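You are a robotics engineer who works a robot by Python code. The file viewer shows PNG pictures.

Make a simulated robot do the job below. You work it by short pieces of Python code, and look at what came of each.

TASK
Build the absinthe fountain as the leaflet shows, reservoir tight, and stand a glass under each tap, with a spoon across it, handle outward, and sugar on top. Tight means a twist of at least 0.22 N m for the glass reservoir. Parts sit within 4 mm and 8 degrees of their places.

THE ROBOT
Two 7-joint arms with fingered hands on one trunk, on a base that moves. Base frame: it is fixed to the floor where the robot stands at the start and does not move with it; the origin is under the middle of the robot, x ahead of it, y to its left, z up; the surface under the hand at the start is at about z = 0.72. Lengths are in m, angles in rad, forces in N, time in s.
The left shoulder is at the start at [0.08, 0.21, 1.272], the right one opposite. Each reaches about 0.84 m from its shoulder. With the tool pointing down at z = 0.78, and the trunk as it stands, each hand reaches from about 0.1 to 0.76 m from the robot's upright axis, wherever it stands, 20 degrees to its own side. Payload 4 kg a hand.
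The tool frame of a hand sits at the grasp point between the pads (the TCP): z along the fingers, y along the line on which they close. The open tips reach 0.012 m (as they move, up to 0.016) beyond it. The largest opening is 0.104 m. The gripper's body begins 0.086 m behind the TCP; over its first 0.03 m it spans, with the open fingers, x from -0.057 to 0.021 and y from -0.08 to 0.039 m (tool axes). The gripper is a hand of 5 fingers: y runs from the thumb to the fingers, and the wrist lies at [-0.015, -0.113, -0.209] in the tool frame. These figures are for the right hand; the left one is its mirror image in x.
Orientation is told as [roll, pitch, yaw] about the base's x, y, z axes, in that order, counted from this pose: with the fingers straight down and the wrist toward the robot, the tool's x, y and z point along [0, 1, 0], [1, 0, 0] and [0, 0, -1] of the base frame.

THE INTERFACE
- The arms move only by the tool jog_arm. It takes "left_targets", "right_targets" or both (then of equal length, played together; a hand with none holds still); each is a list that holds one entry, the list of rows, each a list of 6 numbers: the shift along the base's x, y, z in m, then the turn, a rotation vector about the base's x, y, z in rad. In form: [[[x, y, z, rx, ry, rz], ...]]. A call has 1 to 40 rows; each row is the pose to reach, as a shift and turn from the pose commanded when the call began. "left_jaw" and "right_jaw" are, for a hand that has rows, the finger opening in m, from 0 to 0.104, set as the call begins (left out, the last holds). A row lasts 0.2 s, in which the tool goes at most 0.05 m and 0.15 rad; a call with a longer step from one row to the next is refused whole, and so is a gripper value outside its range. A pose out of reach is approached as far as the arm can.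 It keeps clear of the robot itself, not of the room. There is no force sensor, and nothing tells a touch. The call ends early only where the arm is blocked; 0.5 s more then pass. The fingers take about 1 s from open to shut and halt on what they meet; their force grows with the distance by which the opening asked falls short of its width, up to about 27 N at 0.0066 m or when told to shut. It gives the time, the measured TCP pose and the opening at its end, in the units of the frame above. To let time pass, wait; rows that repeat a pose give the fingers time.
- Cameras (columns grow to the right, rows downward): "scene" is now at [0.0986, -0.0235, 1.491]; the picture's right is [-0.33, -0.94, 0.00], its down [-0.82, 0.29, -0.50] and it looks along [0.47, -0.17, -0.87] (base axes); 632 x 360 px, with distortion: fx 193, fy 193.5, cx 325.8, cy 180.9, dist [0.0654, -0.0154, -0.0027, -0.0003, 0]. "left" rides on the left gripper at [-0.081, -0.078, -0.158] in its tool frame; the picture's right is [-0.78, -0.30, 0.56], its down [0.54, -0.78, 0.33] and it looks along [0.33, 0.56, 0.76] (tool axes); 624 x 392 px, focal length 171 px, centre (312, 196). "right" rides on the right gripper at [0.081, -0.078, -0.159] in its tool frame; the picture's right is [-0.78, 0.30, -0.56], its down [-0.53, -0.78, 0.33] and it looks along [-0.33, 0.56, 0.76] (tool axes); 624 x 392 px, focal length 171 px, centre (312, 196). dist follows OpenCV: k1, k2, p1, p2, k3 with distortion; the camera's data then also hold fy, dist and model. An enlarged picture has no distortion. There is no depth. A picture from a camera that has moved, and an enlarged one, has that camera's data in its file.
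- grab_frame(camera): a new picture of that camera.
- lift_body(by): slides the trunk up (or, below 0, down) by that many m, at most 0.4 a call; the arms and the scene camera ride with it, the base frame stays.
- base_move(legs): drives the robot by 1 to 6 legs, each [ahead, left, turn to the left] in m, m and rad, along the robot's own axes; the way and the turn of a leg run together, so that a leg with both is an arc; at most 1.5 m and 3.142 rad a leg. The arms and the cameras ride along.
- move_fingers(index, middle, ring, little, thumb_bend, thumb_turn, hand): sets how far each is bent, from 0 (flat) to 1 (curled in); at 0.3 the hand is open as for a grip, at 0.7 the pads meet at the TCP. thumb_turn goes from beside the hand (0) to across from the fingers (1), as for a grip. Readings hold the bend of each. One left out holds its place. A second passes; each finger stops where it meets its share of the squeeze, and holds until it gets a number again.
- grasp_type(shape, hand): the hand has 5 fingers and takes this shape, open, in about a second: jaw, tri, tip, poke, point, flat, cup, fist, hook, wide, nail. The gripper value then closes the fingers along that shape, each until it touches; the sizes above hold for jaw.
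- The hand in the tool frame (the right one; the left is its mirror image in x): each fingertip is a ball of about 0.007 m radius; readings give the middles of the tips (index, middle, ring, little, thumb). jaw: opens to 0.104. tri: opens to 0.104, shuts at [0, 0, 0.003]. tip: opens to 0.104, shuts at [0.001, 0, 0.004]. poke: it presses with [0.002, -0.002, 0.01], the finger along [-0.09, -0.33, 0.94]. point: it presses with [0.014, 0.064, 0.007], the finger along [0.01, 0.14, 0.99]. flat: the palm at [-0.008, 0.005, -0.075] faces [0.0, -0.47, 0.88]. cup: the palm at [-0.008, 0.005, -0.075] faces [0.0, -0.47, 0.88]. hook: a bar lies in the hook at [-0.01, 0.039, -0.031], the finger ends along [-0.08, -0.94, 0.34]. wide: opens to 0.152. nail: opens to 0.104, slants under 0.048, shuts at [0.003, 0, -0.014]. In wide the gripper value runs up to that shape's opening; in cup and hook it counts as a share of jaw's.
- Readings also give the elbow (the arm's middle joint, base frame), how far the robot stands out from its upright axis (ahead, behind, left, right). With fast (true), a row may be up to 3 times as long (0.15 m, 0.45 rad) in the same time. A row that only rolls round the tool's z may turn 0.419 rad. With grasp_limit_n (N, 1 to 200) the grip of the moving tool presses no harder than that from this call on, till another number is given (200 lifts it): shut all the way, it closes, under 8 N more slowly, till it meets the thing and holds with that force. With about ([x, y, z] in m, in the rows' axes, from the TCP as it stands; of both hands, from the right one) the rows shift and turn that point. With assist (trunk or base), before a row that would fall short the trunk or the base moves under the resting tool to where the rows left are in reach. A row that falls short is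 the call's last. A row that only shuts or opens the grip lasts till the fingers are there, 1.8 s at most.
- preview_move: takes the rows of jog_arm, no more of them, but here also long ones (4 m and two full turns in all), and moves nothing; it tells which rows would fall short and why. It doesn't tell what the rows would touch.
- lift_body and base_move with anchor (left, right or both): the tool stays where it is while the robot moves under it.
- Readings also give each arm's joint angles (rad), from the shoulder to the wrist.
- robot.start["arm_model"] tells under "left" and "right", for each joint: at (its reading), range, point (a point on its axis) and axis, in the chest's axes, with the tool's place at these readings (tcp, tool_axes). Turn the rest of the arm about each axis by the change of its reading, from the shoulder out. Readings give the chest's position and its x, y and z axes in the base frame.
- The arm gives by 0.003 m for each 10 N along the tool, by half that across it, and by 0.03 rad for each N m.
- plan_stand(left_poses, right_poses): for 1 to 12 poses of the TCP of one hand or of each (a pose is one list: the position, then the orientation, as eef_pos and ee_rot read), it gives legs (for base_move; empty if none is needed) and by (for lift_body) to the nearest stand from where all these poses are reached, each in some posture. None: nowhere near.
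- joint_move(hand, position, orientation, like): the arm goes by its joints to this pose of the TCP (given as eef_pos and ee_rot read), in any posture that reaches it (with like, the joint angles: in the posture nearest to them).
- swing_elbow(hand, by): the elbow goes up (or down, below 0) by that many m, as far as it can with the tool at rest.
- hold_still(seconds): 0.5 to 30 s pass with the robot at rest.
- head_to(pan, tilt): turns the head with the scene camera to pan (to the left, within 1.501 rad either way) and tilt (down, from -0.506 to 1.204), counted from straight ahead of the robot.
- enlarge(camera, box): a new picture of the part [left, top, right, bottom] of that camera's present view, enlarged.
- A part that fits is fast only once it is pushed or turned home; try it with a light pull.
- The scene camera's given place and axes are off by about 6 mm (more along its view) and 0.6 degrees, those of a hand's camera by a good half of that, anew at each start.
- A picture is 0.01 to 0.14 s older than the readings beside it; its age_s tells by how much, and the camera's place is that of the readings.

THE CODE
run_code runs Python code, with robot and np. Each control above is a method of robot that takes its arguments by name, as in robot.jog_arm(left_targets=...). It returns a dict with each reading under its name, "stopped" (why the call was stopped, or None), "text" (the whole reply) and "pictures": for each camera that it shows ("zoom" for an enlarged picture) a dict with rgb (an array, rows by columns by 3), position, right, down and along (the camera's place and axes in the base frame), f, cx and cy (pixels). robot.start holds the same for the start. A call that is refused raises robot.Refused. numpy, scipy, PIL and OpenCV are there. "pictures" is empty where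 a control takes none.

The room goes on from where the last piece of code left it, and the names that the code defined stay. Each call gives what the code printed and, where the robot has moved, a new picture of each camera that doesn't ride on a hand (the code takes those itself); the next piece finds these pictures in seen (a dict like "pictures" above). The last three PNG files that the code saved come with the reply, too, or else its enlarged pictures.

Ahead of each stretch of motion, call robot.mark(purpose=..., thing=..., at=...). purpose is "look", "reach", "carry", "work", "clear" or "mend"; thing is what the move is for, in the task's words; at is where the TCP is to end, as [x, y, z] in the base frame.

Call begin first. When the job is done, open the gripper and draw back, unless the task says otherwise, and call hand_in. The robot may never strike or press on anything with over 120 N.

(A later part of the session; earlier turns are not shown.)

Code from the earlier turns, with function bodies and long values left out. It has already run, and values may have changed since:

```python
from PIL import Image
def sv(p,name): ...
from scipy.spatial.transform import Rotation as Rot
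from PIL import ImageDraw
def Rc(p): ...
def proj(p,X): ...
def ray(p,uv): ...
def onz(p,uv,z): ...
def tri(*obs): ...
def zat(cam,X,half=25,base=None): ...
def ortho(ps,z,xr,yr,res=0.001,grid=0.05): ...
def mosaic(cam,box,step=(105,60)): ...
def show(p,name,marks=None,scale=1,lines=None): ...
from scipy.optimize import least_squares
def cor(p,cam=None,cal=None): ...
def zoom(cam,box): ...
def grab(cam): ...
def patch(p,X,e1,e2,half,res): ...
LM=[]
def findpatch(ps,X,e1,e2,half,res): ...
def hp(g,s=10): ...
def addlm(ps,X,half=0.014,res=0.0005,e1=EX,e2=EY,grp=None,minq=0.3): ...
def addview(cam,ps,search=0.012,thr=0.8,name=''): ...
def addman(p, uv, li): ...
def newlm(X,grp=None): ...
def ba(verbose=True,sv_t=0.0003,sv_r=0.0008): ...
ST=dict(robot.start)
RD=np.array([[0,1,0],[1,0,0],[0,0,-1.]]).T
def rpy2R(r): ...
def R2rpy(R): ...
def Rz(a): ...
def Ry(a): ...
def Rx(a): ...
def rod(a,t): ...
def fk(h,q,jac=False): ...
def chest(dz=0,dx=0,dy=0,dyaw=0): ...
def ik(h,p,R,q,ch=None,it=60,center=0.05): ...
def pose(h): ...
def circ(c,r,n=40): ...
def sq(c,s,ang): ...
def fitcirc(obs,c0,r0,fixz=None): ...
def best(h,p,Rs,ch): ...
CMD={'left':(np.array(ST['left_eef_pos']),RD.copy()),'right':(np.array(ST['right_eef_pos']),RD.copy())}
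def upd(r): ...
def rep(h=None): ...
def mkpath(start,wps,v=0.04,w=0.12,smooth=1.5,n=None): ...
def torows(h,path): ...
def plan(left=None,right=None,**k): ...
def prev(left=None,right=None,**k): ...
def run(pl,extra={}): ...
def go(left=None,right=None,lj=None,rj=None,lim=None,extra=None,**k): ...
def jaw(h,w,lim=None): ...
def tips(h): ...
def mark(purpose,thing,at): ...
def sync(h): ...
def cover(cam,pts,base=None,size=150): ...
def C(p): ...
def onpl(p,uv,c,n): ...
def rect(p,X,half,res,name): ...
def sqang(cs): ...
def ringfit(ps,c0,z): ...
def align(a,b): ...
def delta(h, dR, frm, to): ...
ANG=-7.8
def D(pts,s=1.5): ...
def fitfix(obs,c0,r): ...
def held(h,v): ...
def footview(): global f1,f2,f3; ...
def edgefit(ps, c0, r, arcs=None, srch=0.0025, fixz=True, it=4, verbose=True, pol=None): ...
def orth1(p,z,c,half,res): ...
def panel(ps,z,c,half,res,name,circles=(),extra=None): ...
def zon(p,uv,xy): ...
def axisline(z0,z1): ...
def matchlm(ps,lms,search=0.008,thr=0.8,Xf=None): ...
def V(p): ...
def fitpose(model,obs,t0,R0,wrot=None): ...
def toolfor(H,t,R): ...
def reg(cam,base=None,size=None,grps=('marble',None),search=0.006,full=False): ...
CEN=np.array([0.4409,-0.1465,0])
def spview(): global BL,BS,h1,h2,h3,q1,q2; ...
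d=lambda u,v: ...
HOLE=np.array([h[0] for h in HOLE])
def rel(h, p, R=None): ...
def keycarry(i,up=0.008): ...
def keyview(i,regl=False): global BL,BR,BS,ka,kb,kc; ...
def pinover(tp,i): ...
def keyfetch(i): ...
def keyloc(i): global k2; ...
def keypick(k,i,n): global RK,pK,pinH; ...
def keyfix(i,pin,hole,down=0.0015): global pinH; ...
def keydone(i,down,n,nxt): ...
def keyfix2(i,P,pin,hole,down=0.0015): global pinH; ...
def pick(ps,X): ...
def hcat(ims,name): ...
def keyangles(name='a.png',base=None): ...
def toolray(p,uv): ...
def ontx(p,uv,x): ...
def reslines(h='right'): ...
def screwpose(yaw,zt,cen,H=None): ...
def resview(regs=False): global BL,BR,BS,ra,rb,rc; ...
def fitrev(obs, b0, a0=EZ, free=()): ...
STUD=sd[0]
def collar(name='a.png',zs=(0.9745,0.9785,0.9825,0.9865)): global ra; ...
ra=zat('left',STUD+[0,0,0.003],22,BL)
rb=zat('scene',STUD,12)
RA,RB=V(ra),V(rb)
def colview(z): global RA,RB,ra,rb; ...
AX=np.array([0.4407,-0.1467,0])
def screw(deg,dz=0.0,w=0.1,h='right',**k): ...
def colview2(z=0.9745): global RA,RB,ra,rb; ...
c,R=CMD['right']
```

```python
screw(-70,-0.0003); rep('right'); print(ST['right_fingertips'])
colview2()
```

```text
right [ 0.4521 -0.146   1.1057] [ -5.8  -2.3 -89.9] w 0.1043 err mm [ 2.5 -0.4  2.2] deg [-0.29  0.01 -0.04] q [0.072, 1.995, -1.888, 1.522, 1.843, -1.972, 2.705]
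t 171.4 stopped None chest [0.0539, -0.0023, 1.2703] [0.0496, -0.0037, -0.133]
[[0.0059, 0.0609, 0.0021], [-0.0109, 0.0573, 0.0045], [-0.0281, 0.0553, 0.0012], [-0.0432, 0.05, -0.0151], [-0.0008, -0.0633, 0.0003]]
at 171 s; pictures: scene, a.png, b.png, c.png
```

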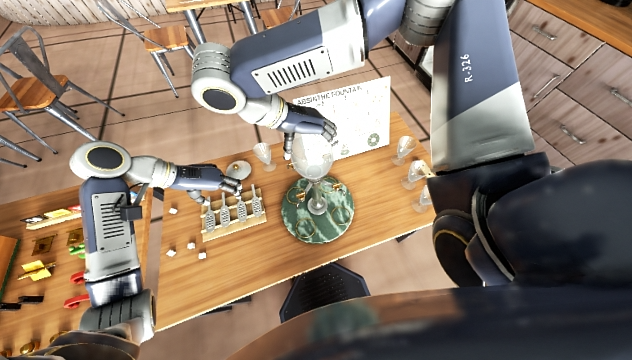

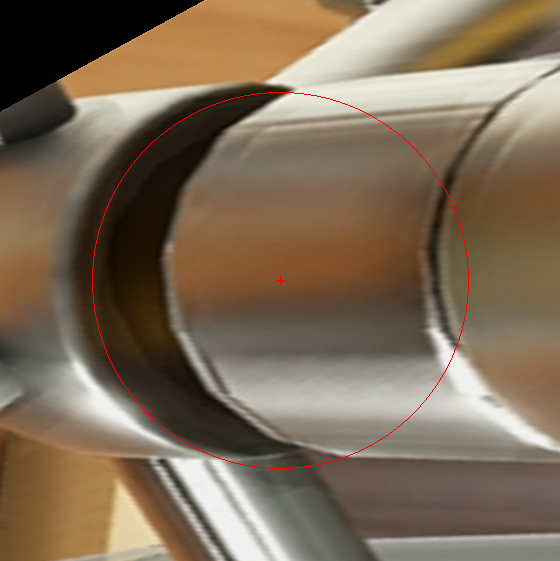

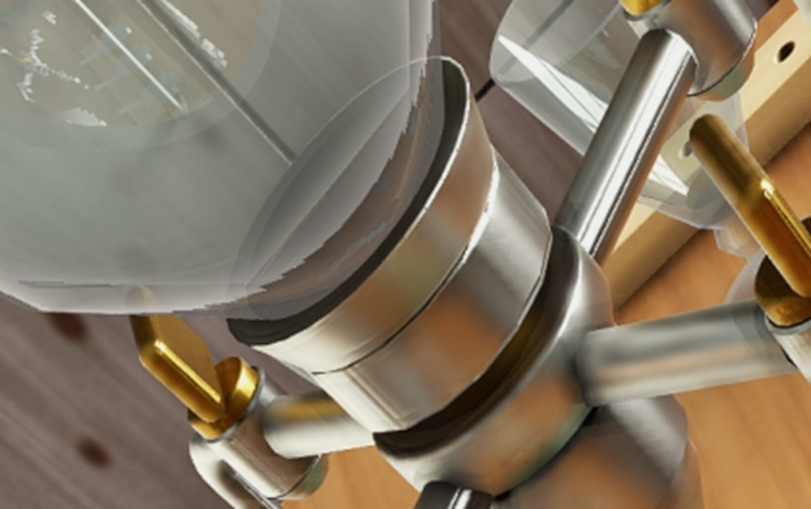

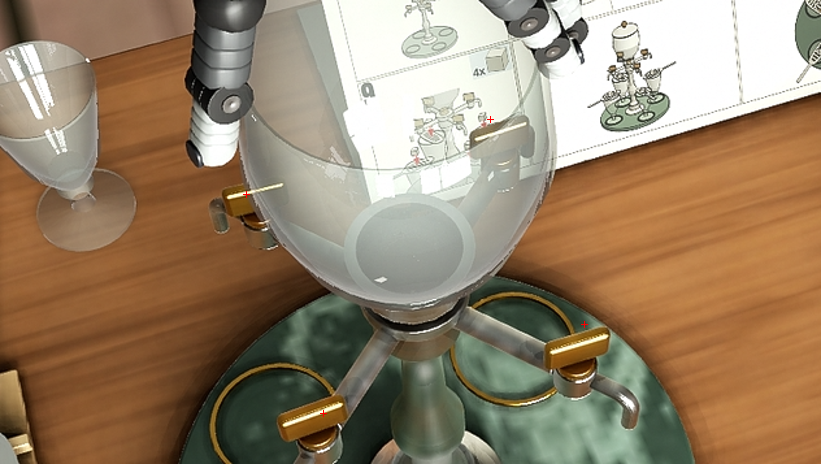

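```python
HX=np.array([-0.008,0.002,0])
def ringpose(yaw,z): 
    R=Rz(yaw)@RD; p=AX-R@HX; p[2]=z; return p,R
def rewind(y0,y1,z,up=0.012):
    ys=np.linspace(y0,y1,int(abs(y1-y0)/10)+1)[1:]; n=len(ys)
    return [ringpose(y,z+up*min(1,(i+1)/2,(n-1-i)/2)) for i,y in enumerate(ys)]
W=rewind(-90,170,1.103)
print(robot.preview_move(right_targets=[torows('right',W)])['text'][:400])
mark('work','glass reservoir',W[-1][0])
c,R=CMD['right']
go(right=[(c+[0,0,0.002],R)],rj=0.152,v=0.002,n=None) if False else run({'right':[(c+[0,0,0.0015],R),(c+[0,0,0.0025],R),(c+[0,0,0.003],R)]},{'right_jaw':0.152})
print(ST['right_fingertips'])
go(right=W,w=0.138); rep('right')
colview2()
rc=zat('right',STUD+[0,0,0.1],85); show(rc,'b.png',scale=1.3,lines=[circ([0.4417,-0.1467,1.129],0.0515)],marks=tips('right'))
```

```text
right hand would fall short: row 19, 20, 21, 22, 23, 24, 25, 26 (row 19: the arm would meet the robot's body; short by 0.001 m and 2.932 rad; another posture of the arm reaches the last pose; with assist the robot looks for a place from which the rows are in reach)
right fingertips at the last pose, as now bent (base frame): [[0.381, -0.15, 1.102], [0.387, -0.134, 1.1], [0.393, -0.118, 1.103], [0.
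[[0.0058, 0.081, -0.0119], [-0.0115, 0.0789, -0.0103], [-0.0281, 0.0785, -0.014], [-0.0452, 0.0735, -0.0326], [0.0007, -0.0817, -0.0122]]
right [ 0.4433 -0.1559  1.1037] [  0.   -0.3 170.2] w 0.1515 err mm [ 2.  -1.   0.7] deg [0.05 0.28 0.17] q [0.363, 1.705, -1.597, 1.267, 2.258, -1.948, -2.093]
t 179.8 stopped None chest [0.0541, -0.0022, 1.2699] [0.0496, -0.0037, -0.133]
at 180 s; pictures: scene, a.png, c.png, b.png
```

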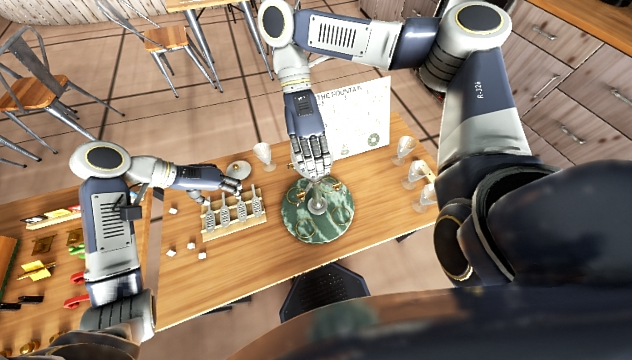

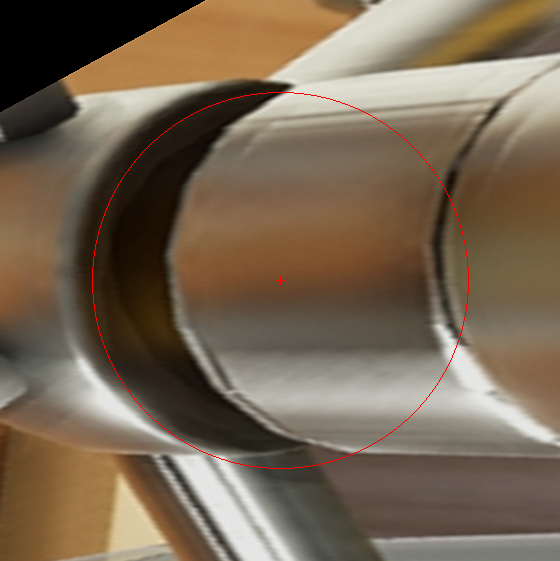

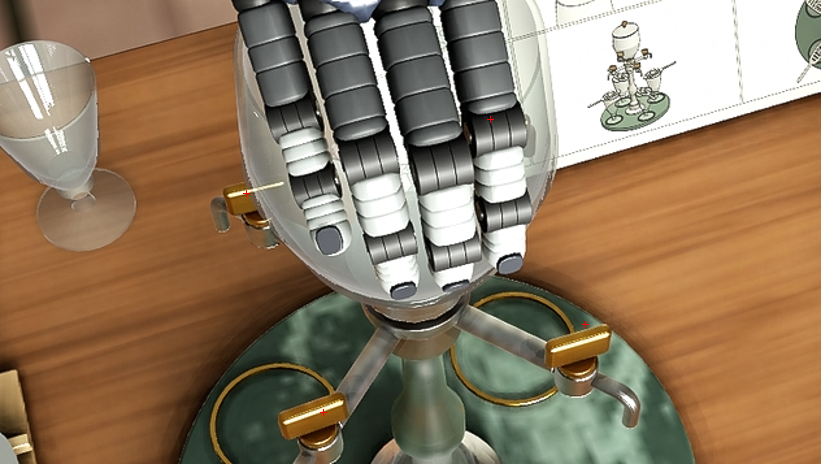

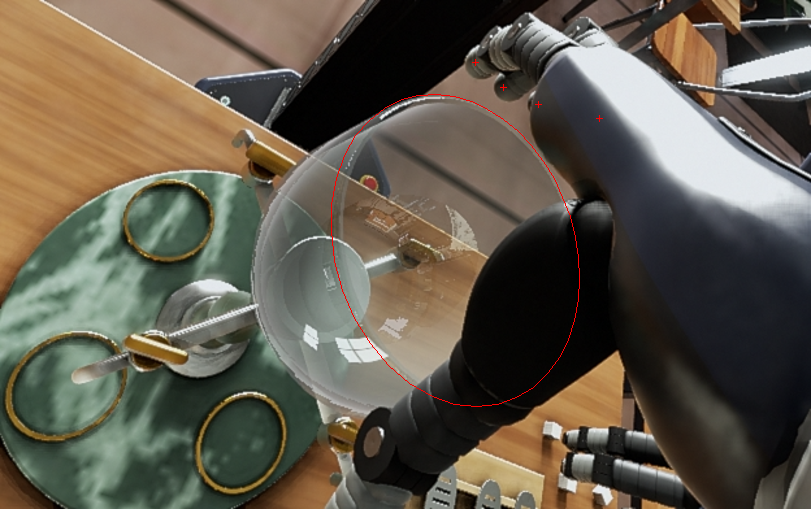

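```python
def torows(h,path):
    p0,R0=CMD[h]; rows=[]; last=np.zeros(3)
    for p,R in path:
        rv=Rot.from_matrix(R@R0.T).as_rotvec(); n=np.linalg.norm(rv)
        if n>1e-6:
            alt=rv*(1-2*np.pi/n)
            if np.linalg.norm(alt-last)<np.linalg.norm(rv-last) and n>2.0: rv=alt
        last=rv; rows.append([float(x) for x in np.concatenate([p-p0,rv])])
    return rows
jaw('right',0.0,lim=8); rep('right'); print(ST['right_fingertips'])
screw(-130,-0.002,w=0.125); rep('right'); print(ST['right_fingertips'])
colview2()
```

```text
right [ 0.4426 -0.1557  1.1034] [ -0.1  -0.3 170.1] w 0.109 err mm [ 1.3 -0.8  0.4] deg [0.11 0.27 0.05] q [0.363, 1.705, -1.595, 1.267, 2.26, -1.95, -2.089]
t 182.3 stopped None chest [0.0539, -0.0024, 1.2699] [0.0496, -0.0037, -0.133]
[[0.0061, 0.0618, 0.0008], [-0.0107, 0.0605, 0.0025], [-0.0281, 0.054, 0.0019], [-0.0427, 0.054, -0.0173], [0.0003, -0.0579, 0.0008]]
right [ 0.438  -0.1415  1.1036] [-0.2 -0.5 40.2] w 0.0978 err mm [4.  0.4 2.6] deg [ 0.16 -0.46  0.22] q [0.955, 1.738, -1.471, 2.122, 1.513, -0.955, 0.414]
t 186.8 stopped None chest [0.0529, -0.0034, 1.2693] [0.0496, -0.0037, -0.133]
[[0.0066, 0.0623, 0.0014], [-0.0113, 0.0602, 0.0043], [-0.0269, 0.0535, 0.0006], [-0.0435, 0.0544, -0.0172], [0.0005, -0.0601, 0.0009]]
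at 187 s; pictures: scene, a.png, b.png, c.png
```

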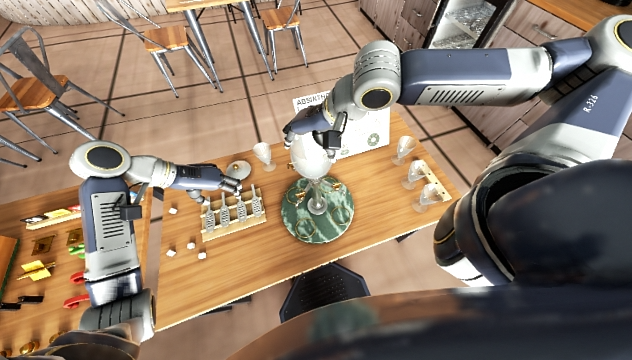

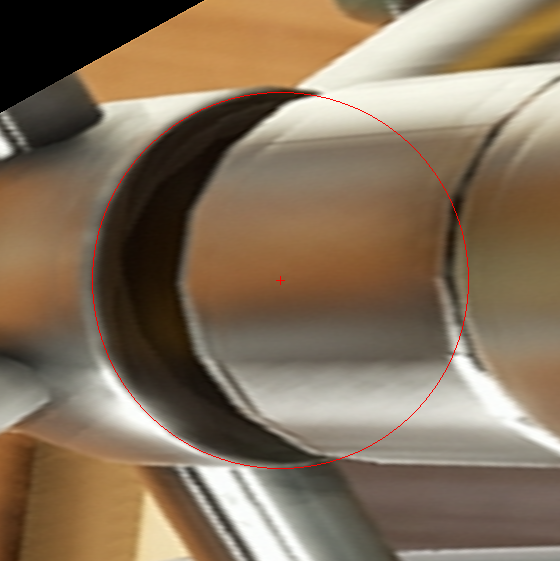

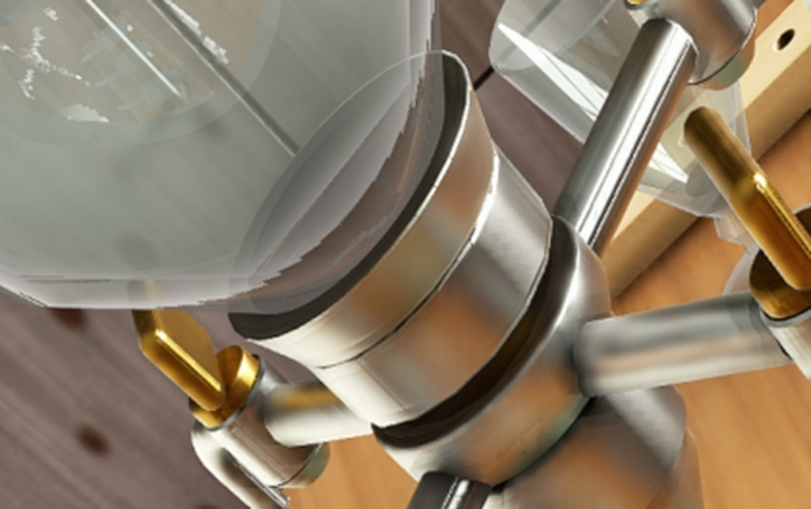

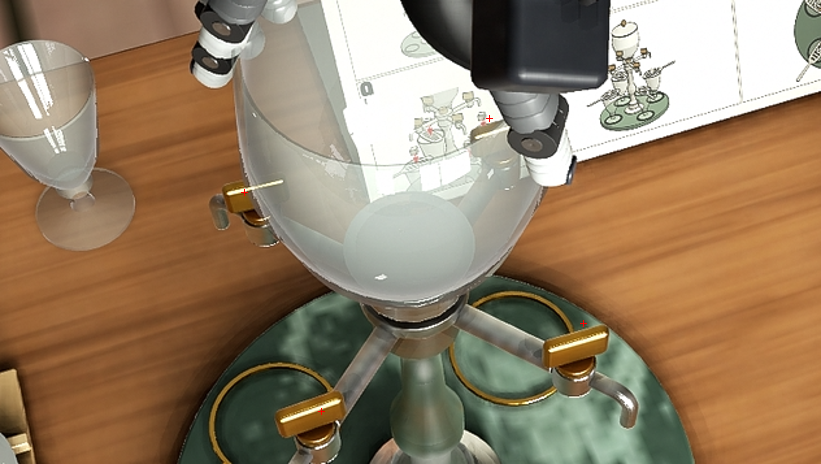

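```python
screw(-130,-0.0005,w=0.125); rep('right'); print(ST['right_fingertips'])
colview2()
```

```text
right [ 0.449  -0.1454  1.1031] [  0.3  -0.6 -90.2] w 0.0978 err mm [ 0.3 -0.7  2.6] deg [-0.63 -0.29 -0.18] q [0.127, 1.955, -1.791, 1.621, 1.751, -1.974, 2.827]
t 191.2 stopped None chest [0.0532, -0.003, 1.2689] [0.0496, -0.0037, -0.133]
[[0.0056, 0.0621, 0.0006], [-0.0113, 0.0602, 0.0043], [-0.0277, 0.0548, 0.0012], [-0.0435, 0.0544, -0.0172], [0.0005, -0.0601, 0.0009]]
at 191 s; pictures: scene, a.png, b.png, c.png
```

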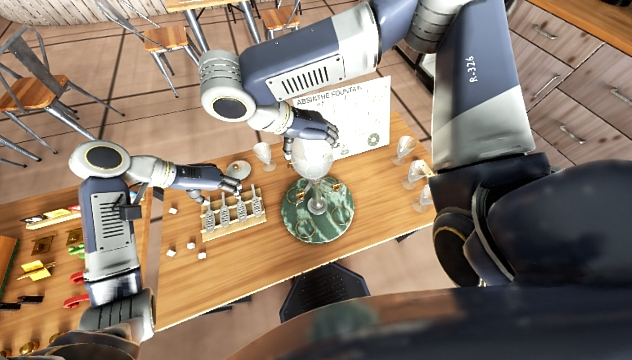

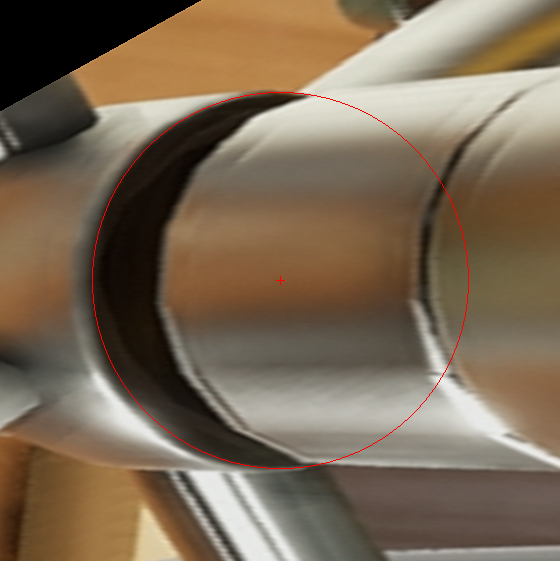

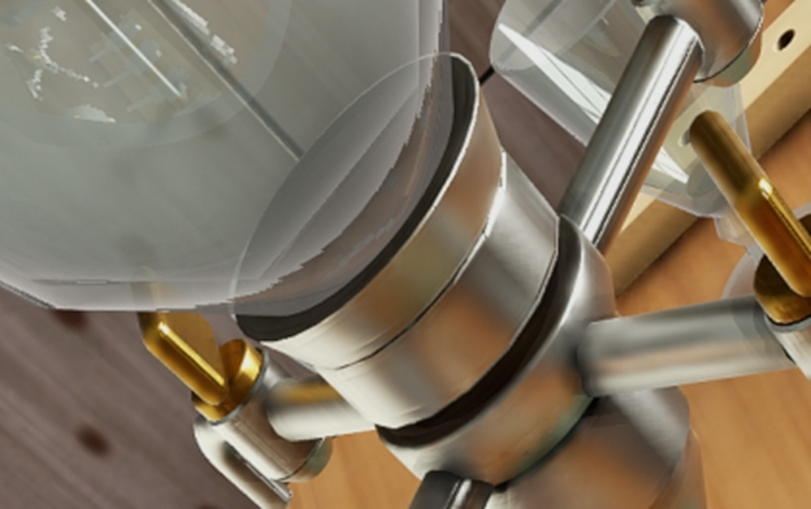

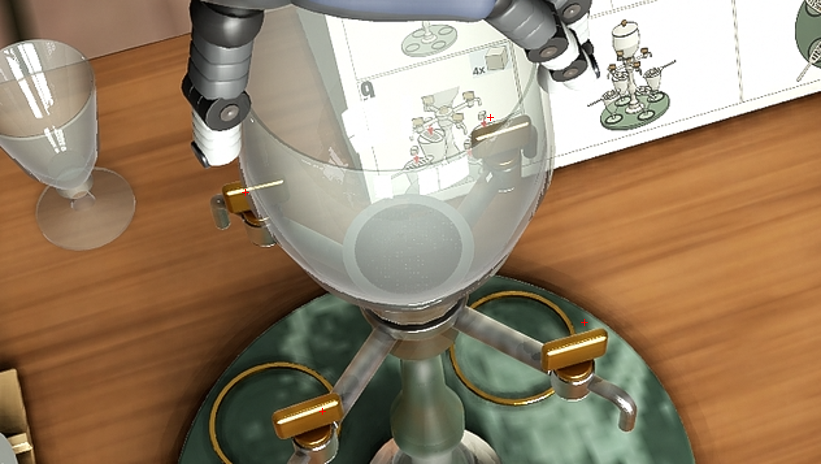

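```python
def regrip(y0,y1,z,lim):
    c,R=CMD['right']
    run({'right':[(c+[0,0,0.0015],R),(c+[0,0,0.0025],R),(c+[0,0,0.003],R)]},{'right_jaw':0.152})
    W=rewind(y0,y1,z); pl=plan(right=W,w=0.138)
    tx=robot.preview_move(right_targets=[torows('right',pl['right'])])['text']; print(tx[:120])
    if 'every row' not in tx: return False
    run(pl); jaw('right',0.0,lim=lim); rep('right'); return True
mark('work','glass reservoir',ringpose(170,1.1015)[0])
if regrip(-90,170,1.1015,8):
    screw(-260,-0.0025,w=0.125); rep('right'); print(ST['right_fingertips'])
colview2()
```

```text
right hand would fall short: row 33, 34, 35 (row 33: the arm would meet the robot's body; short by 0.001 m and 1.623 rad
at 193 s; pictures: scene, a.png, b.png, c.png
```

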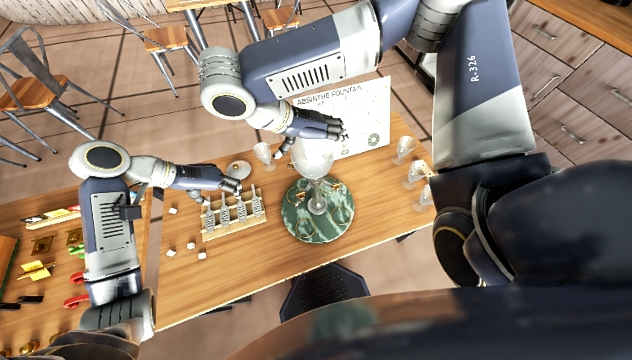

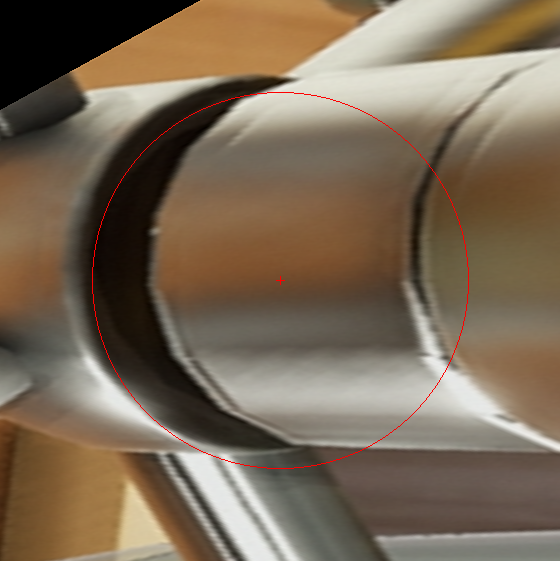

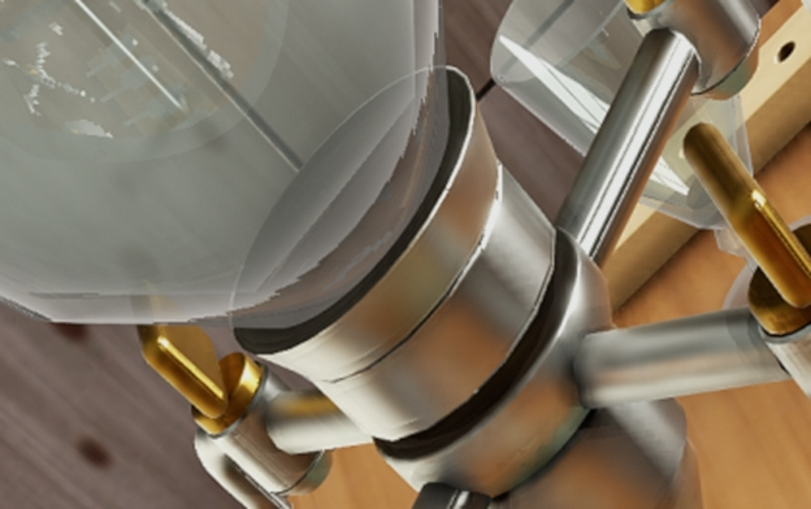

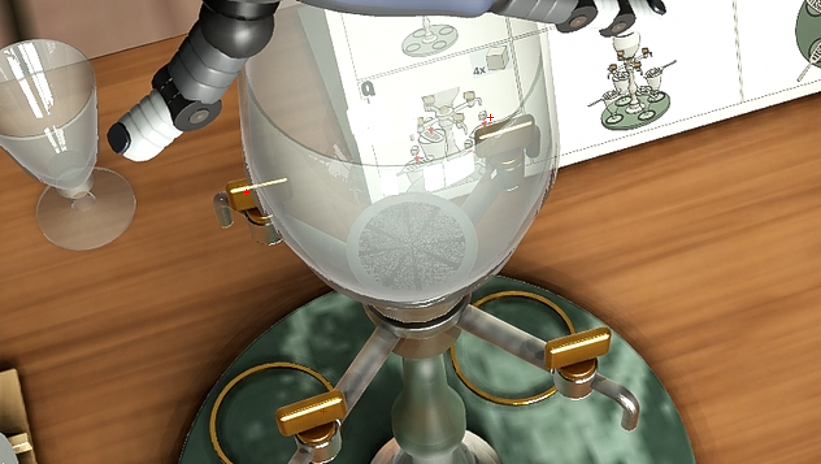

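```python
def torows(h,path):
    p0,R0=CMD[h]; rows=[]; last=np.zeros(3)
    for p,R in path:
        rv=Rot.from_matrix(R@R0.T).as_rotvec(); n=np.linalg.norm(rv)
        if n>1e-6:
            alt=rv*(1-2*np.pi/n)
            if np.linalg.norm(alt-last)<np.linalg.norm(rv-last): rv=alt
        last=rv; rows.append([float(x) for x in np.concatenate([p-p0,rv])])
    return rows
def windback(y0,y1,z,lim):
    W=rewind(y0,y1,z); pl=plan(right=W,w=0.138)
    tx=robot.preview_move(right_targets=[torows('right',pl['right'])])['text']; print(tx[:160])
    if 'every row' not in tx: return False
    run(pl); jaw('right',0.0,lim=lim); rep('right'); return True
if windback(-90,170,1.1015,8):
    screw(-260,-0.0025,w=0.125); rep('right'); print(ST['right_fingertips'])
colview2()
```

```text
every row is in reach
right fingertips at the last pose, as now bent (base frame): [[0.36, -0.146, 1.117], [0.363, -0.129, 1.115], [0.366, -0.113, 1.119], [0.37
right [ 0.4433 -0.1549  1.1034] [ -0.2   0.  170.1] w 0.1075 err mm [2.  0.  1.9] deg [ 0.17 -0.03  0.05] q [0.361, 1.707, -1.599, 1.264, 2.258, -1.946, -2.094]
t 202.8 stopped None chest [0.0538, -0.003, 1.2709] [0.0496, -0.0037, -0.133]
right [ 0.4519 -0.1441  1.1031] [  0.   -0.5 -90. ] w 0.1086 err mm [3.2 0.6 4.1] deg [-0.46 -0.    0.05] q [0.122, 1.962, -1.808, 1.616, 1.758, -1.955, 2.815]
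t 210.9 stopped None chest [0.0536, -0.003, 1.2705] [0.0496, -0.0037, -0.133]
[[0.0074, 0.0618, 0.0023], [-0.0118, 0.0584, 0.0036], [-0.0269, 0.0544, 0.0007], [-0.0424, 0.059, -0.0214], [0.0005, -0.0609, 0.0]]
at 211 s; pictures: scene, a.png, b.png, c.png
```

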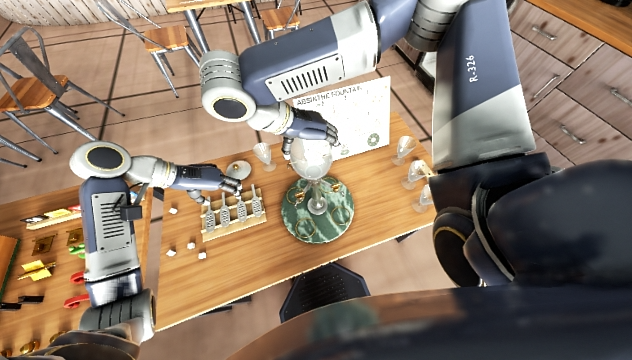

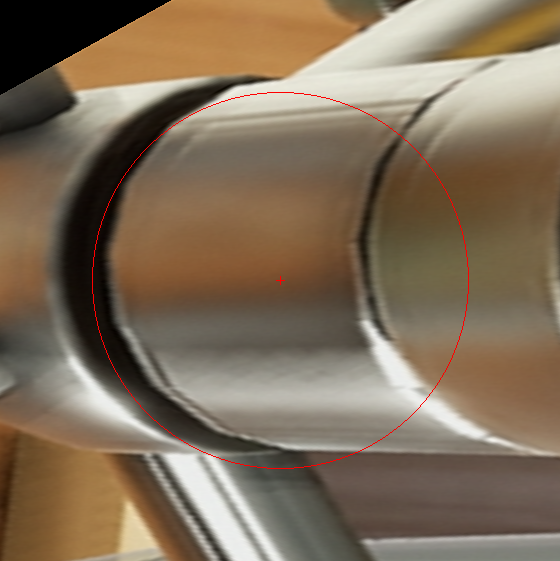

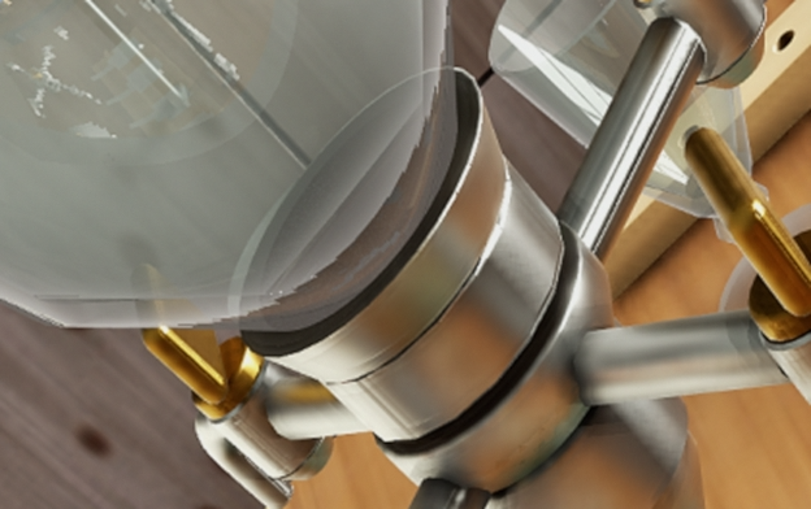

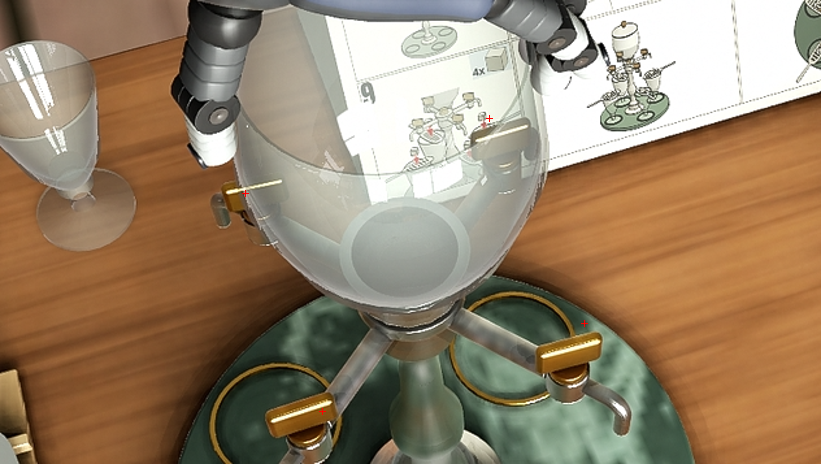

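```python
c,R=CMD['right']
run({'right':[(c+[0,0,0.0015],R),(c+[0,0,0.0025],R),(c+[0,0,0.003],R)]},{'right_jaw':0.152})
if windback(-90,170,1.1005,6):
    screw(-150,-0.0015,w=0.125); rep('right'); print(ST['right_fingertips'])
colview2()
```

```text
every row is in reach
right fingertips at the last pose, as now bent (base frame): [[0.359, -0.146, 1.117], [0.366, -0.13, 1.111], [0.367, -0.113, 1.116], [0.37
right [ 0.4403 -0.1532  1.1037] [  0.1  -0.2 169.9] w 0.1049 err mm [-1.   1.7  3.2] deg [-0.03  0.18 -0.06] q [0.363, 1.709, -1.602, 1.272, 2.264, -1.939, -2.086]
t 221.9 stopped None chest [0.0533, -0.0029, 1.2702] [0.0496, -0.0037, -0.133]
right [ 0.4373 -0.1401  1.1021] [ 0.2 -0.1 19.9] w 0.1054 err mm [ 1.2 -0.2  3.1] deg [ 0.2  -0.05 -0.06] q [0.848, 1.719, -1.457, 2.196, 1.232, -1.173, 0.976]
t 227.1 stopped None chest [0.0525, -0.0037, 1.2709] [0.0496, -0.0037, -0.133]
[[0.0061, 0.0634, 0.001], [-0.0109, 0.0575, 0.0036], [-0.0267, 0.0536, 0.0003], [-0.0429, 0.0507, -0.0156], [0.0, -0.0626, -0.0001]]
at 227 s; pictures: scene, a.png, b.png, c.png
```

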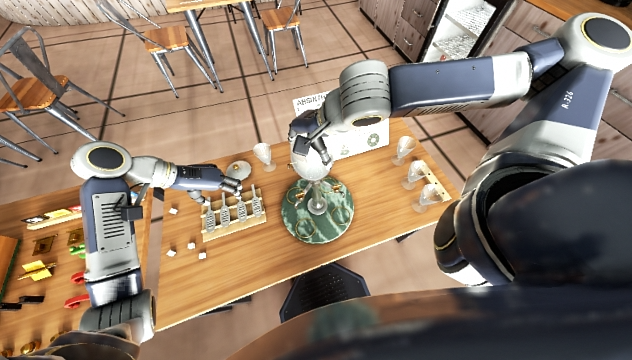

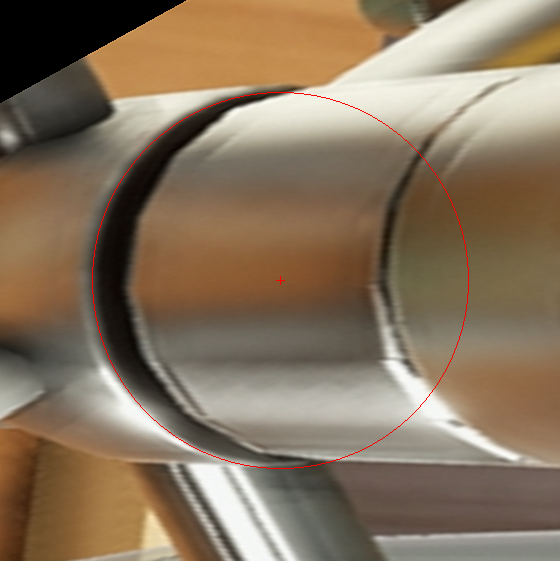

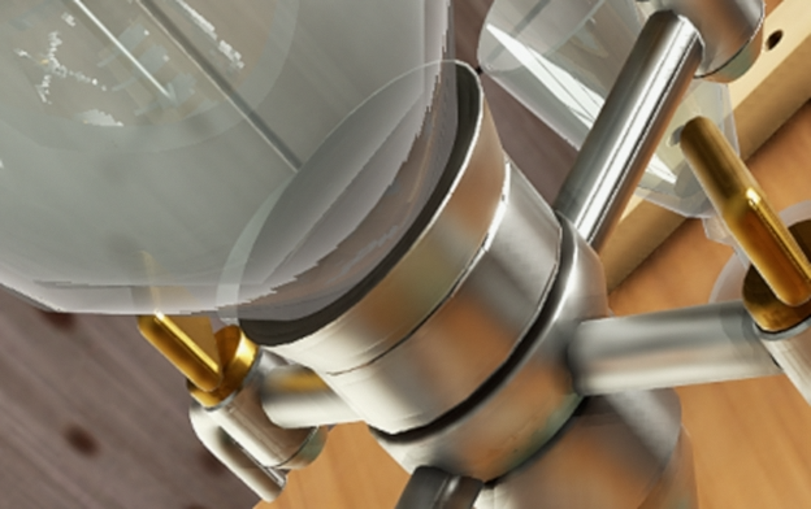

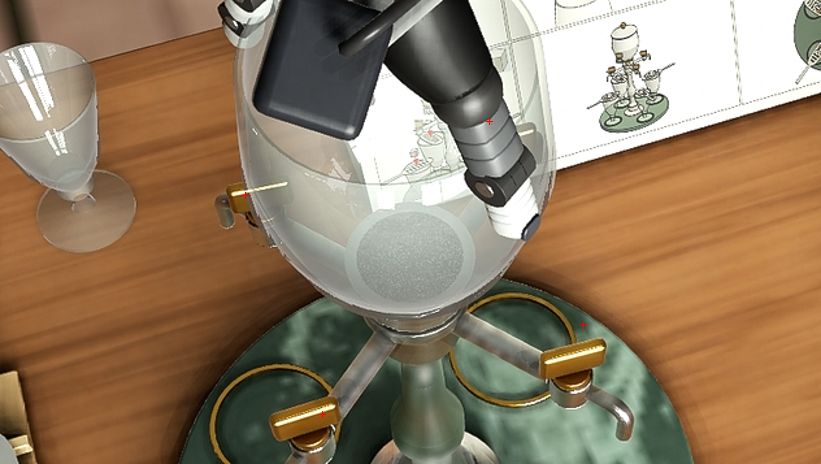

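```python
HIST=[]
def colstrip(lbl):
    BL=grab('left'); ra=zat('left',STUD+[0,0,0.003],20,BL)
    im=orth1(V(ra),0.9745,STUD+[0,0.008,0],0.032,0.000125); im=im.crop((80,0,450,512)); ImageDraw.Draw(im).text((5,5),lbl,fill=(255,0,0))
    HIST.append(np.array(im)); hcat(HIST[-4:],'a.png')
def yawerr():
    p,R=pose('right'); return np.round(np.degrees(Rot.from_matrix(R@CMD['right'][1].T).as_rotvec()),2)
def spiderang():
    BS=grab('scene'); ims=[]
    for i in (1,2):
        a=np.radians(ANG+[45,135,-135,-45][i]); X=CEN+0.0778*np.array([np.cos(a),np.sin(a),0])+[0,0,0.9945]; kz=zat('scene',X,10,BS)
        panel([V(kz)],0.9945,X,0.022,0.000125,'/tmp/t.png',extra=[[X+Rz(ANG)@[0,s,0] for s in (-0.013,0.013)]]); ims.append(np.array(Image.open('/tmp/t.png')))
    hcat(ims,'b.png')
colstrip('20')
screw(-56,-0.0003,w=0.1); rep('right'); colstrip('-36'); spiderang()
```

```text
right [ 0.445  -0.1395  1.1005] [  0.3  -0.2 -36. ] w 0.1054 err mm [ 1.2 -0.4  1.8] deg [ 0.1  -0.35  0.02] q [0.384, 1.833, -1.545, 2.042, 1.26, -1.82, 2.098]
t 229.8 stopped None chest [0.0535, -0.0017, 1.267] [0.0496, -0.0037, -0.133]
at 230 s; pictures: scene, a.png, t.png, b.png
```

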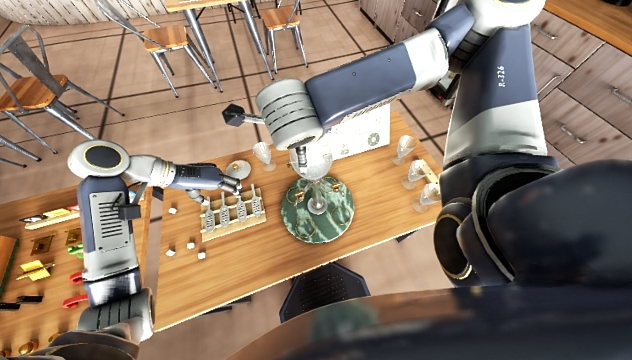

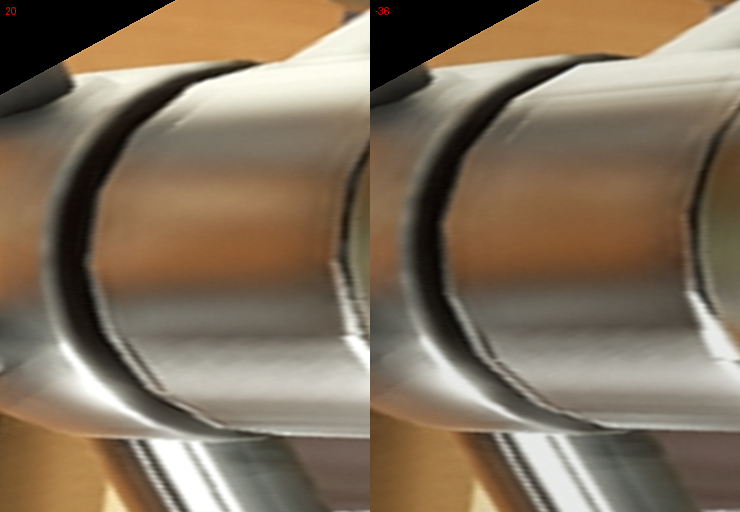

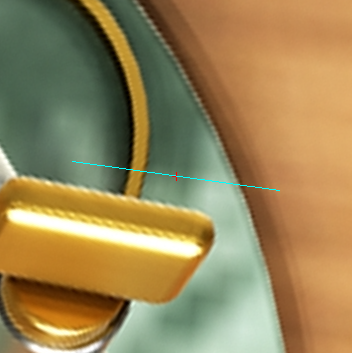

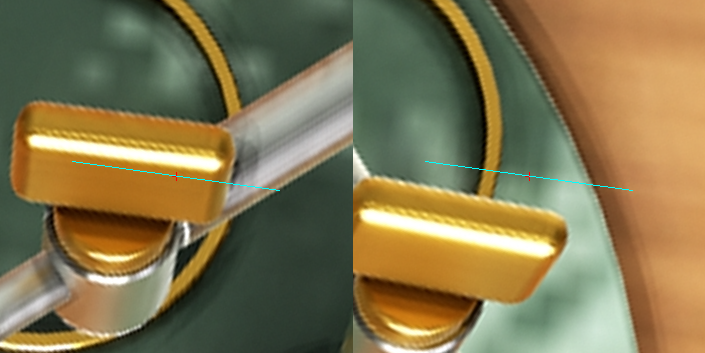

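```python
screw(-56,-0.0003,w=0.1); rep('right'); colstrip('-92'); spiderang()
```

```text
right [ 0.4498 -0.1446  1.1019] [ -0.1  -0.4 -91.8] w 0.1054 err mm [1.  0.4 3.5] deg [-0.4   0.07  0.15] q [0.12, 1.962, -1.812, 1.6, 1.777, -1.96, 2.834]
t 232.5 stopped None chest [0.0532, -0.0023, 1.2691] [0.0496, -0.0037, -0.133]
at 232 s; pictures: scene, a.png, t.png, b.png
```

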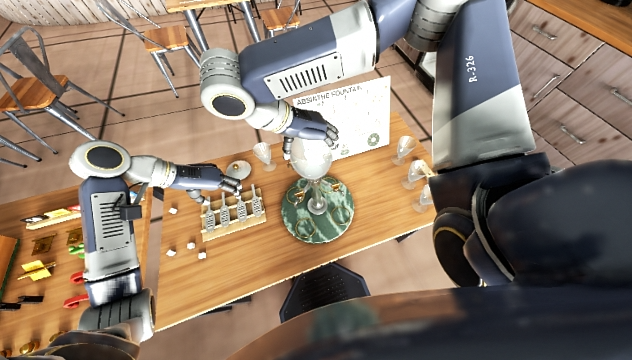

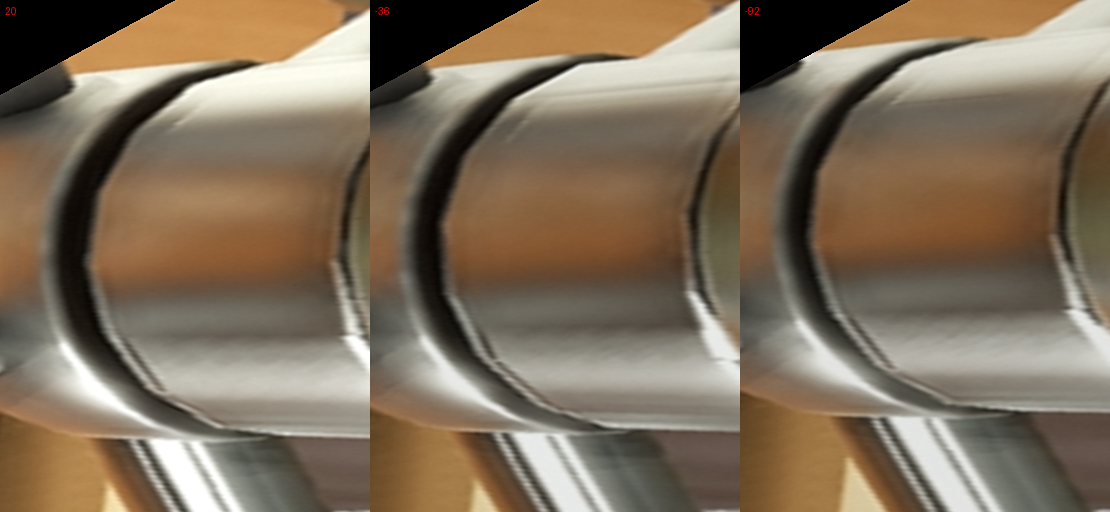

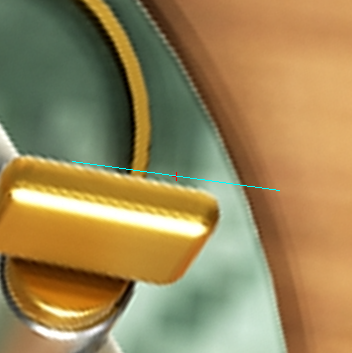

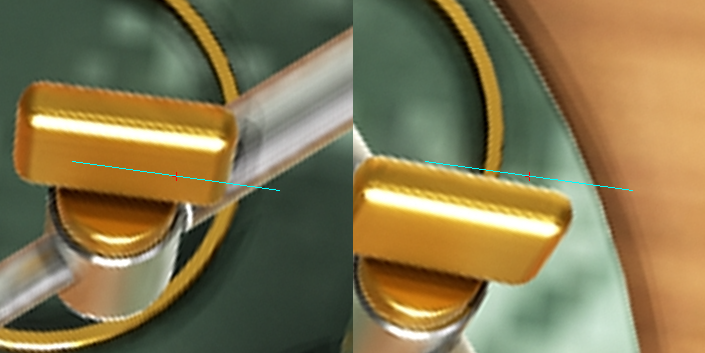

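```python
c,R=CMD['right']
run({'right':[(c+[0,0,0.0015],R),(c+[0,0,0.0025],R),(c+[0,0,0.003],R)]},{'right_jaw':0.152})
if windback(-92,88,1.1005,6):
    colstrip('88')
    screw(-34,-0.001,w=0.1); rep('right'); colstrip('54')
    screw(-34,-0.0002,w=0.1); rep('right'); colstrip('20'); spiderang(); print(ST['right_fingertips'])
```

```text
every row is in reach
right fingertips at the last pose, as now bent (base frame): [[0.431, -0.069, 1.112], [0.447, -0.071, 1.109], [0.464, -0.071, 1.113], [0.4
right [ 0.4327 -0.1459  1.1036] [ 0.1 -0.3 87.8] w 0.1078 err mm [0.1 2.5 3.1] deg [ 0.29  0.1  -0.22] q [0.834, 1.438, -1.302, 1.784, 1.93, -1.37, -0.73]
t 240.9 stopped None chest [0.0531, -0.0028, 1.2694] [0.0496, -0.0037, -0.133]
right [ 0.4348 -0.1426  1.1014] [ 0.3 -0.2 54. ] w 0.1074 err mm [1.7 1.  1.9] deg [ 0.35  0.1  -0.03] q [0.946, 1.518, -1.368, 2.037, 1.609, -1.126, 0.01]
t 242.9 stopped None chest [0.0532, -0.0029, 1.2708] [0.0496, -0.0037, -0.133]
right [ 0.4369 -0.1381  1.1027] [-0.3 -0.2 20.8] w 0.1077 err mm [0.8 1.8 3.4] deg [-0.21 -0.26  0.8 ] q [0.841, 1.662, -1.414, 2.196, 1.222, -1.234, 0.935]
t 244.8 stopped None chest [0.0539, -0.0034, 1.2698] [0.0497, -0.0037, -0.133]
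[[0.0059, 0.0586, 0.002], [-0.0106, 0.0531, 0.0038], [-0.0267, 0.0526, -0.0004], [-0.0423, 0.0502, -0.0161], [-0.0022, -0.0623, -0.0009]]
at 245 s; pictures: scene, a.png, t.png, b.png
```

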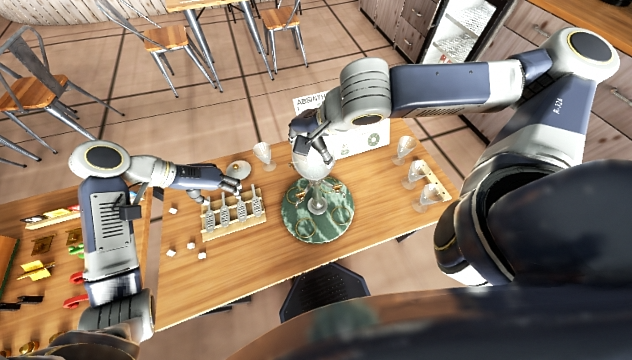

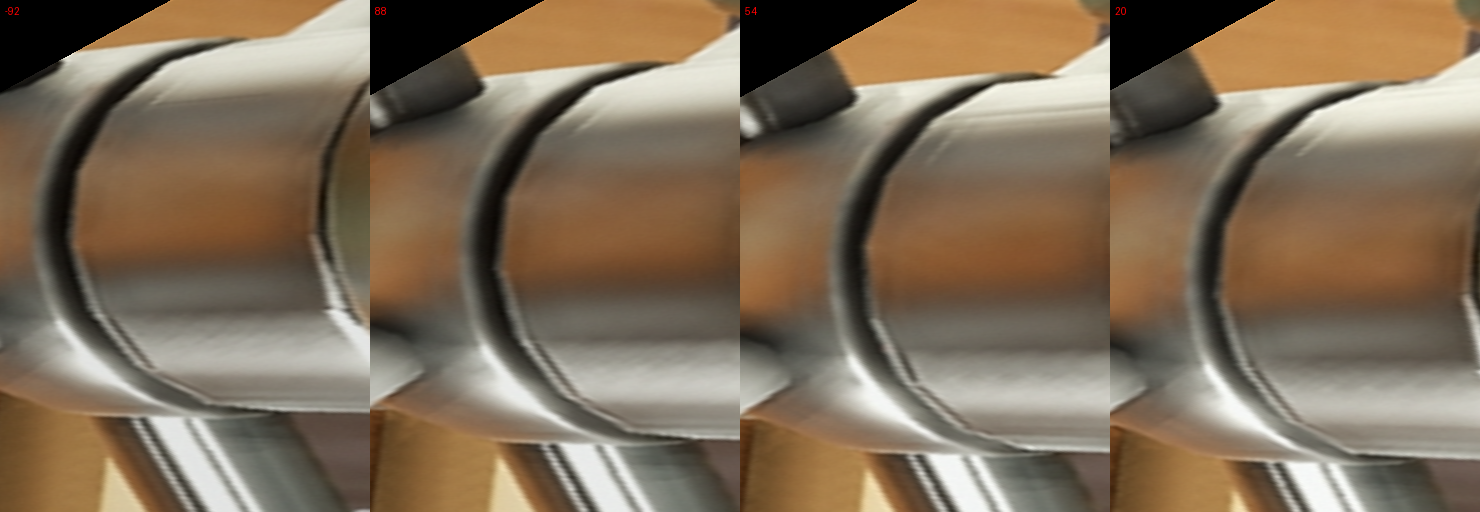

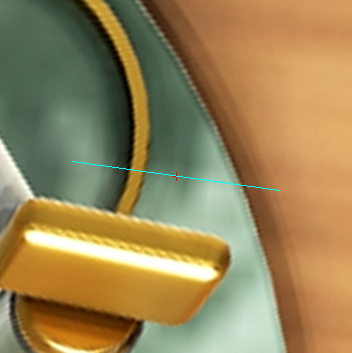

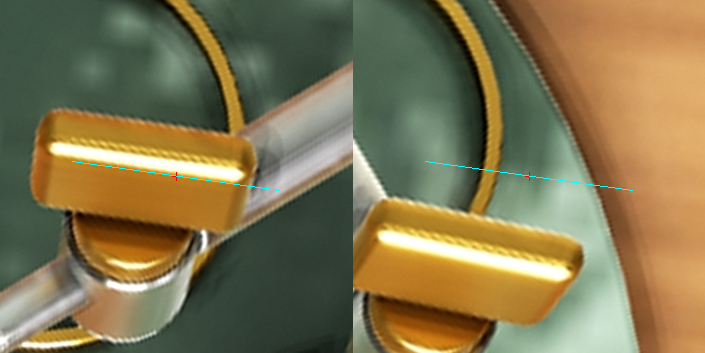

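```python
def basepose(ps=None):
    lms=[l for l in LM if l['on'] and l['grp']=='marble' and 'Xe' in l]
    ps=ps or [zoom('scene',[270,178,366,232]),zoom('scene',[270,198,366,252])]
    m=matchlm([V(p) for p in ps],lms,search=0.012,thr=0.75)
    A=np.array([q[1][:2] for q in m])-CEN[:2]; B=np.array([q[2][:2] for q in m])-CEN[:2]
    s=least_squares(lambda x:(A@Rz(x[2])[:2,:2].T+x[:2]/1000-B).ravel()*1000,[0,0,0],loss='cauchy',f_scale=0.3)
    print('base shift mm, deg',np.round(s.x,2),'n',len(m)); return s.x
basepose()
screw(-8,0,w=0.05); rep('right'); colstrip('12'); spiderang(); print(ST['right_fingertips']); basepose()
```

```text
base shift mm, deg [ 0.11 -0.05  0.03] n 24
right [ 0.4385 -0.1386  1.1021] [-0.1  0.  13.7] w 0.1083 err mm [1.4 0.7 2.8] deg [-0.11 -0.03  1.69] q [0.794, 1.705, -1.417, 2.199, 1.196, -1.3, 1.11]
t 246.1 stopped None chest [0.0537, -0.0026, 1.2658] [0.0496, -0.0037, -0.133]
[[0.0068, 0.0603, 0.0018], [-0.0109, 0.0547, 0.0034], [-0.027, 0.0541, 0.001], [-0.0423, 0.0502, -0.0161], [-0.0026, -0.0621, -0.0007]]
base shift mm, deg [ 0.09 -0.09  0.02] n 23
at 246 s; pictures: scene, a.png, t.png, b.png
```

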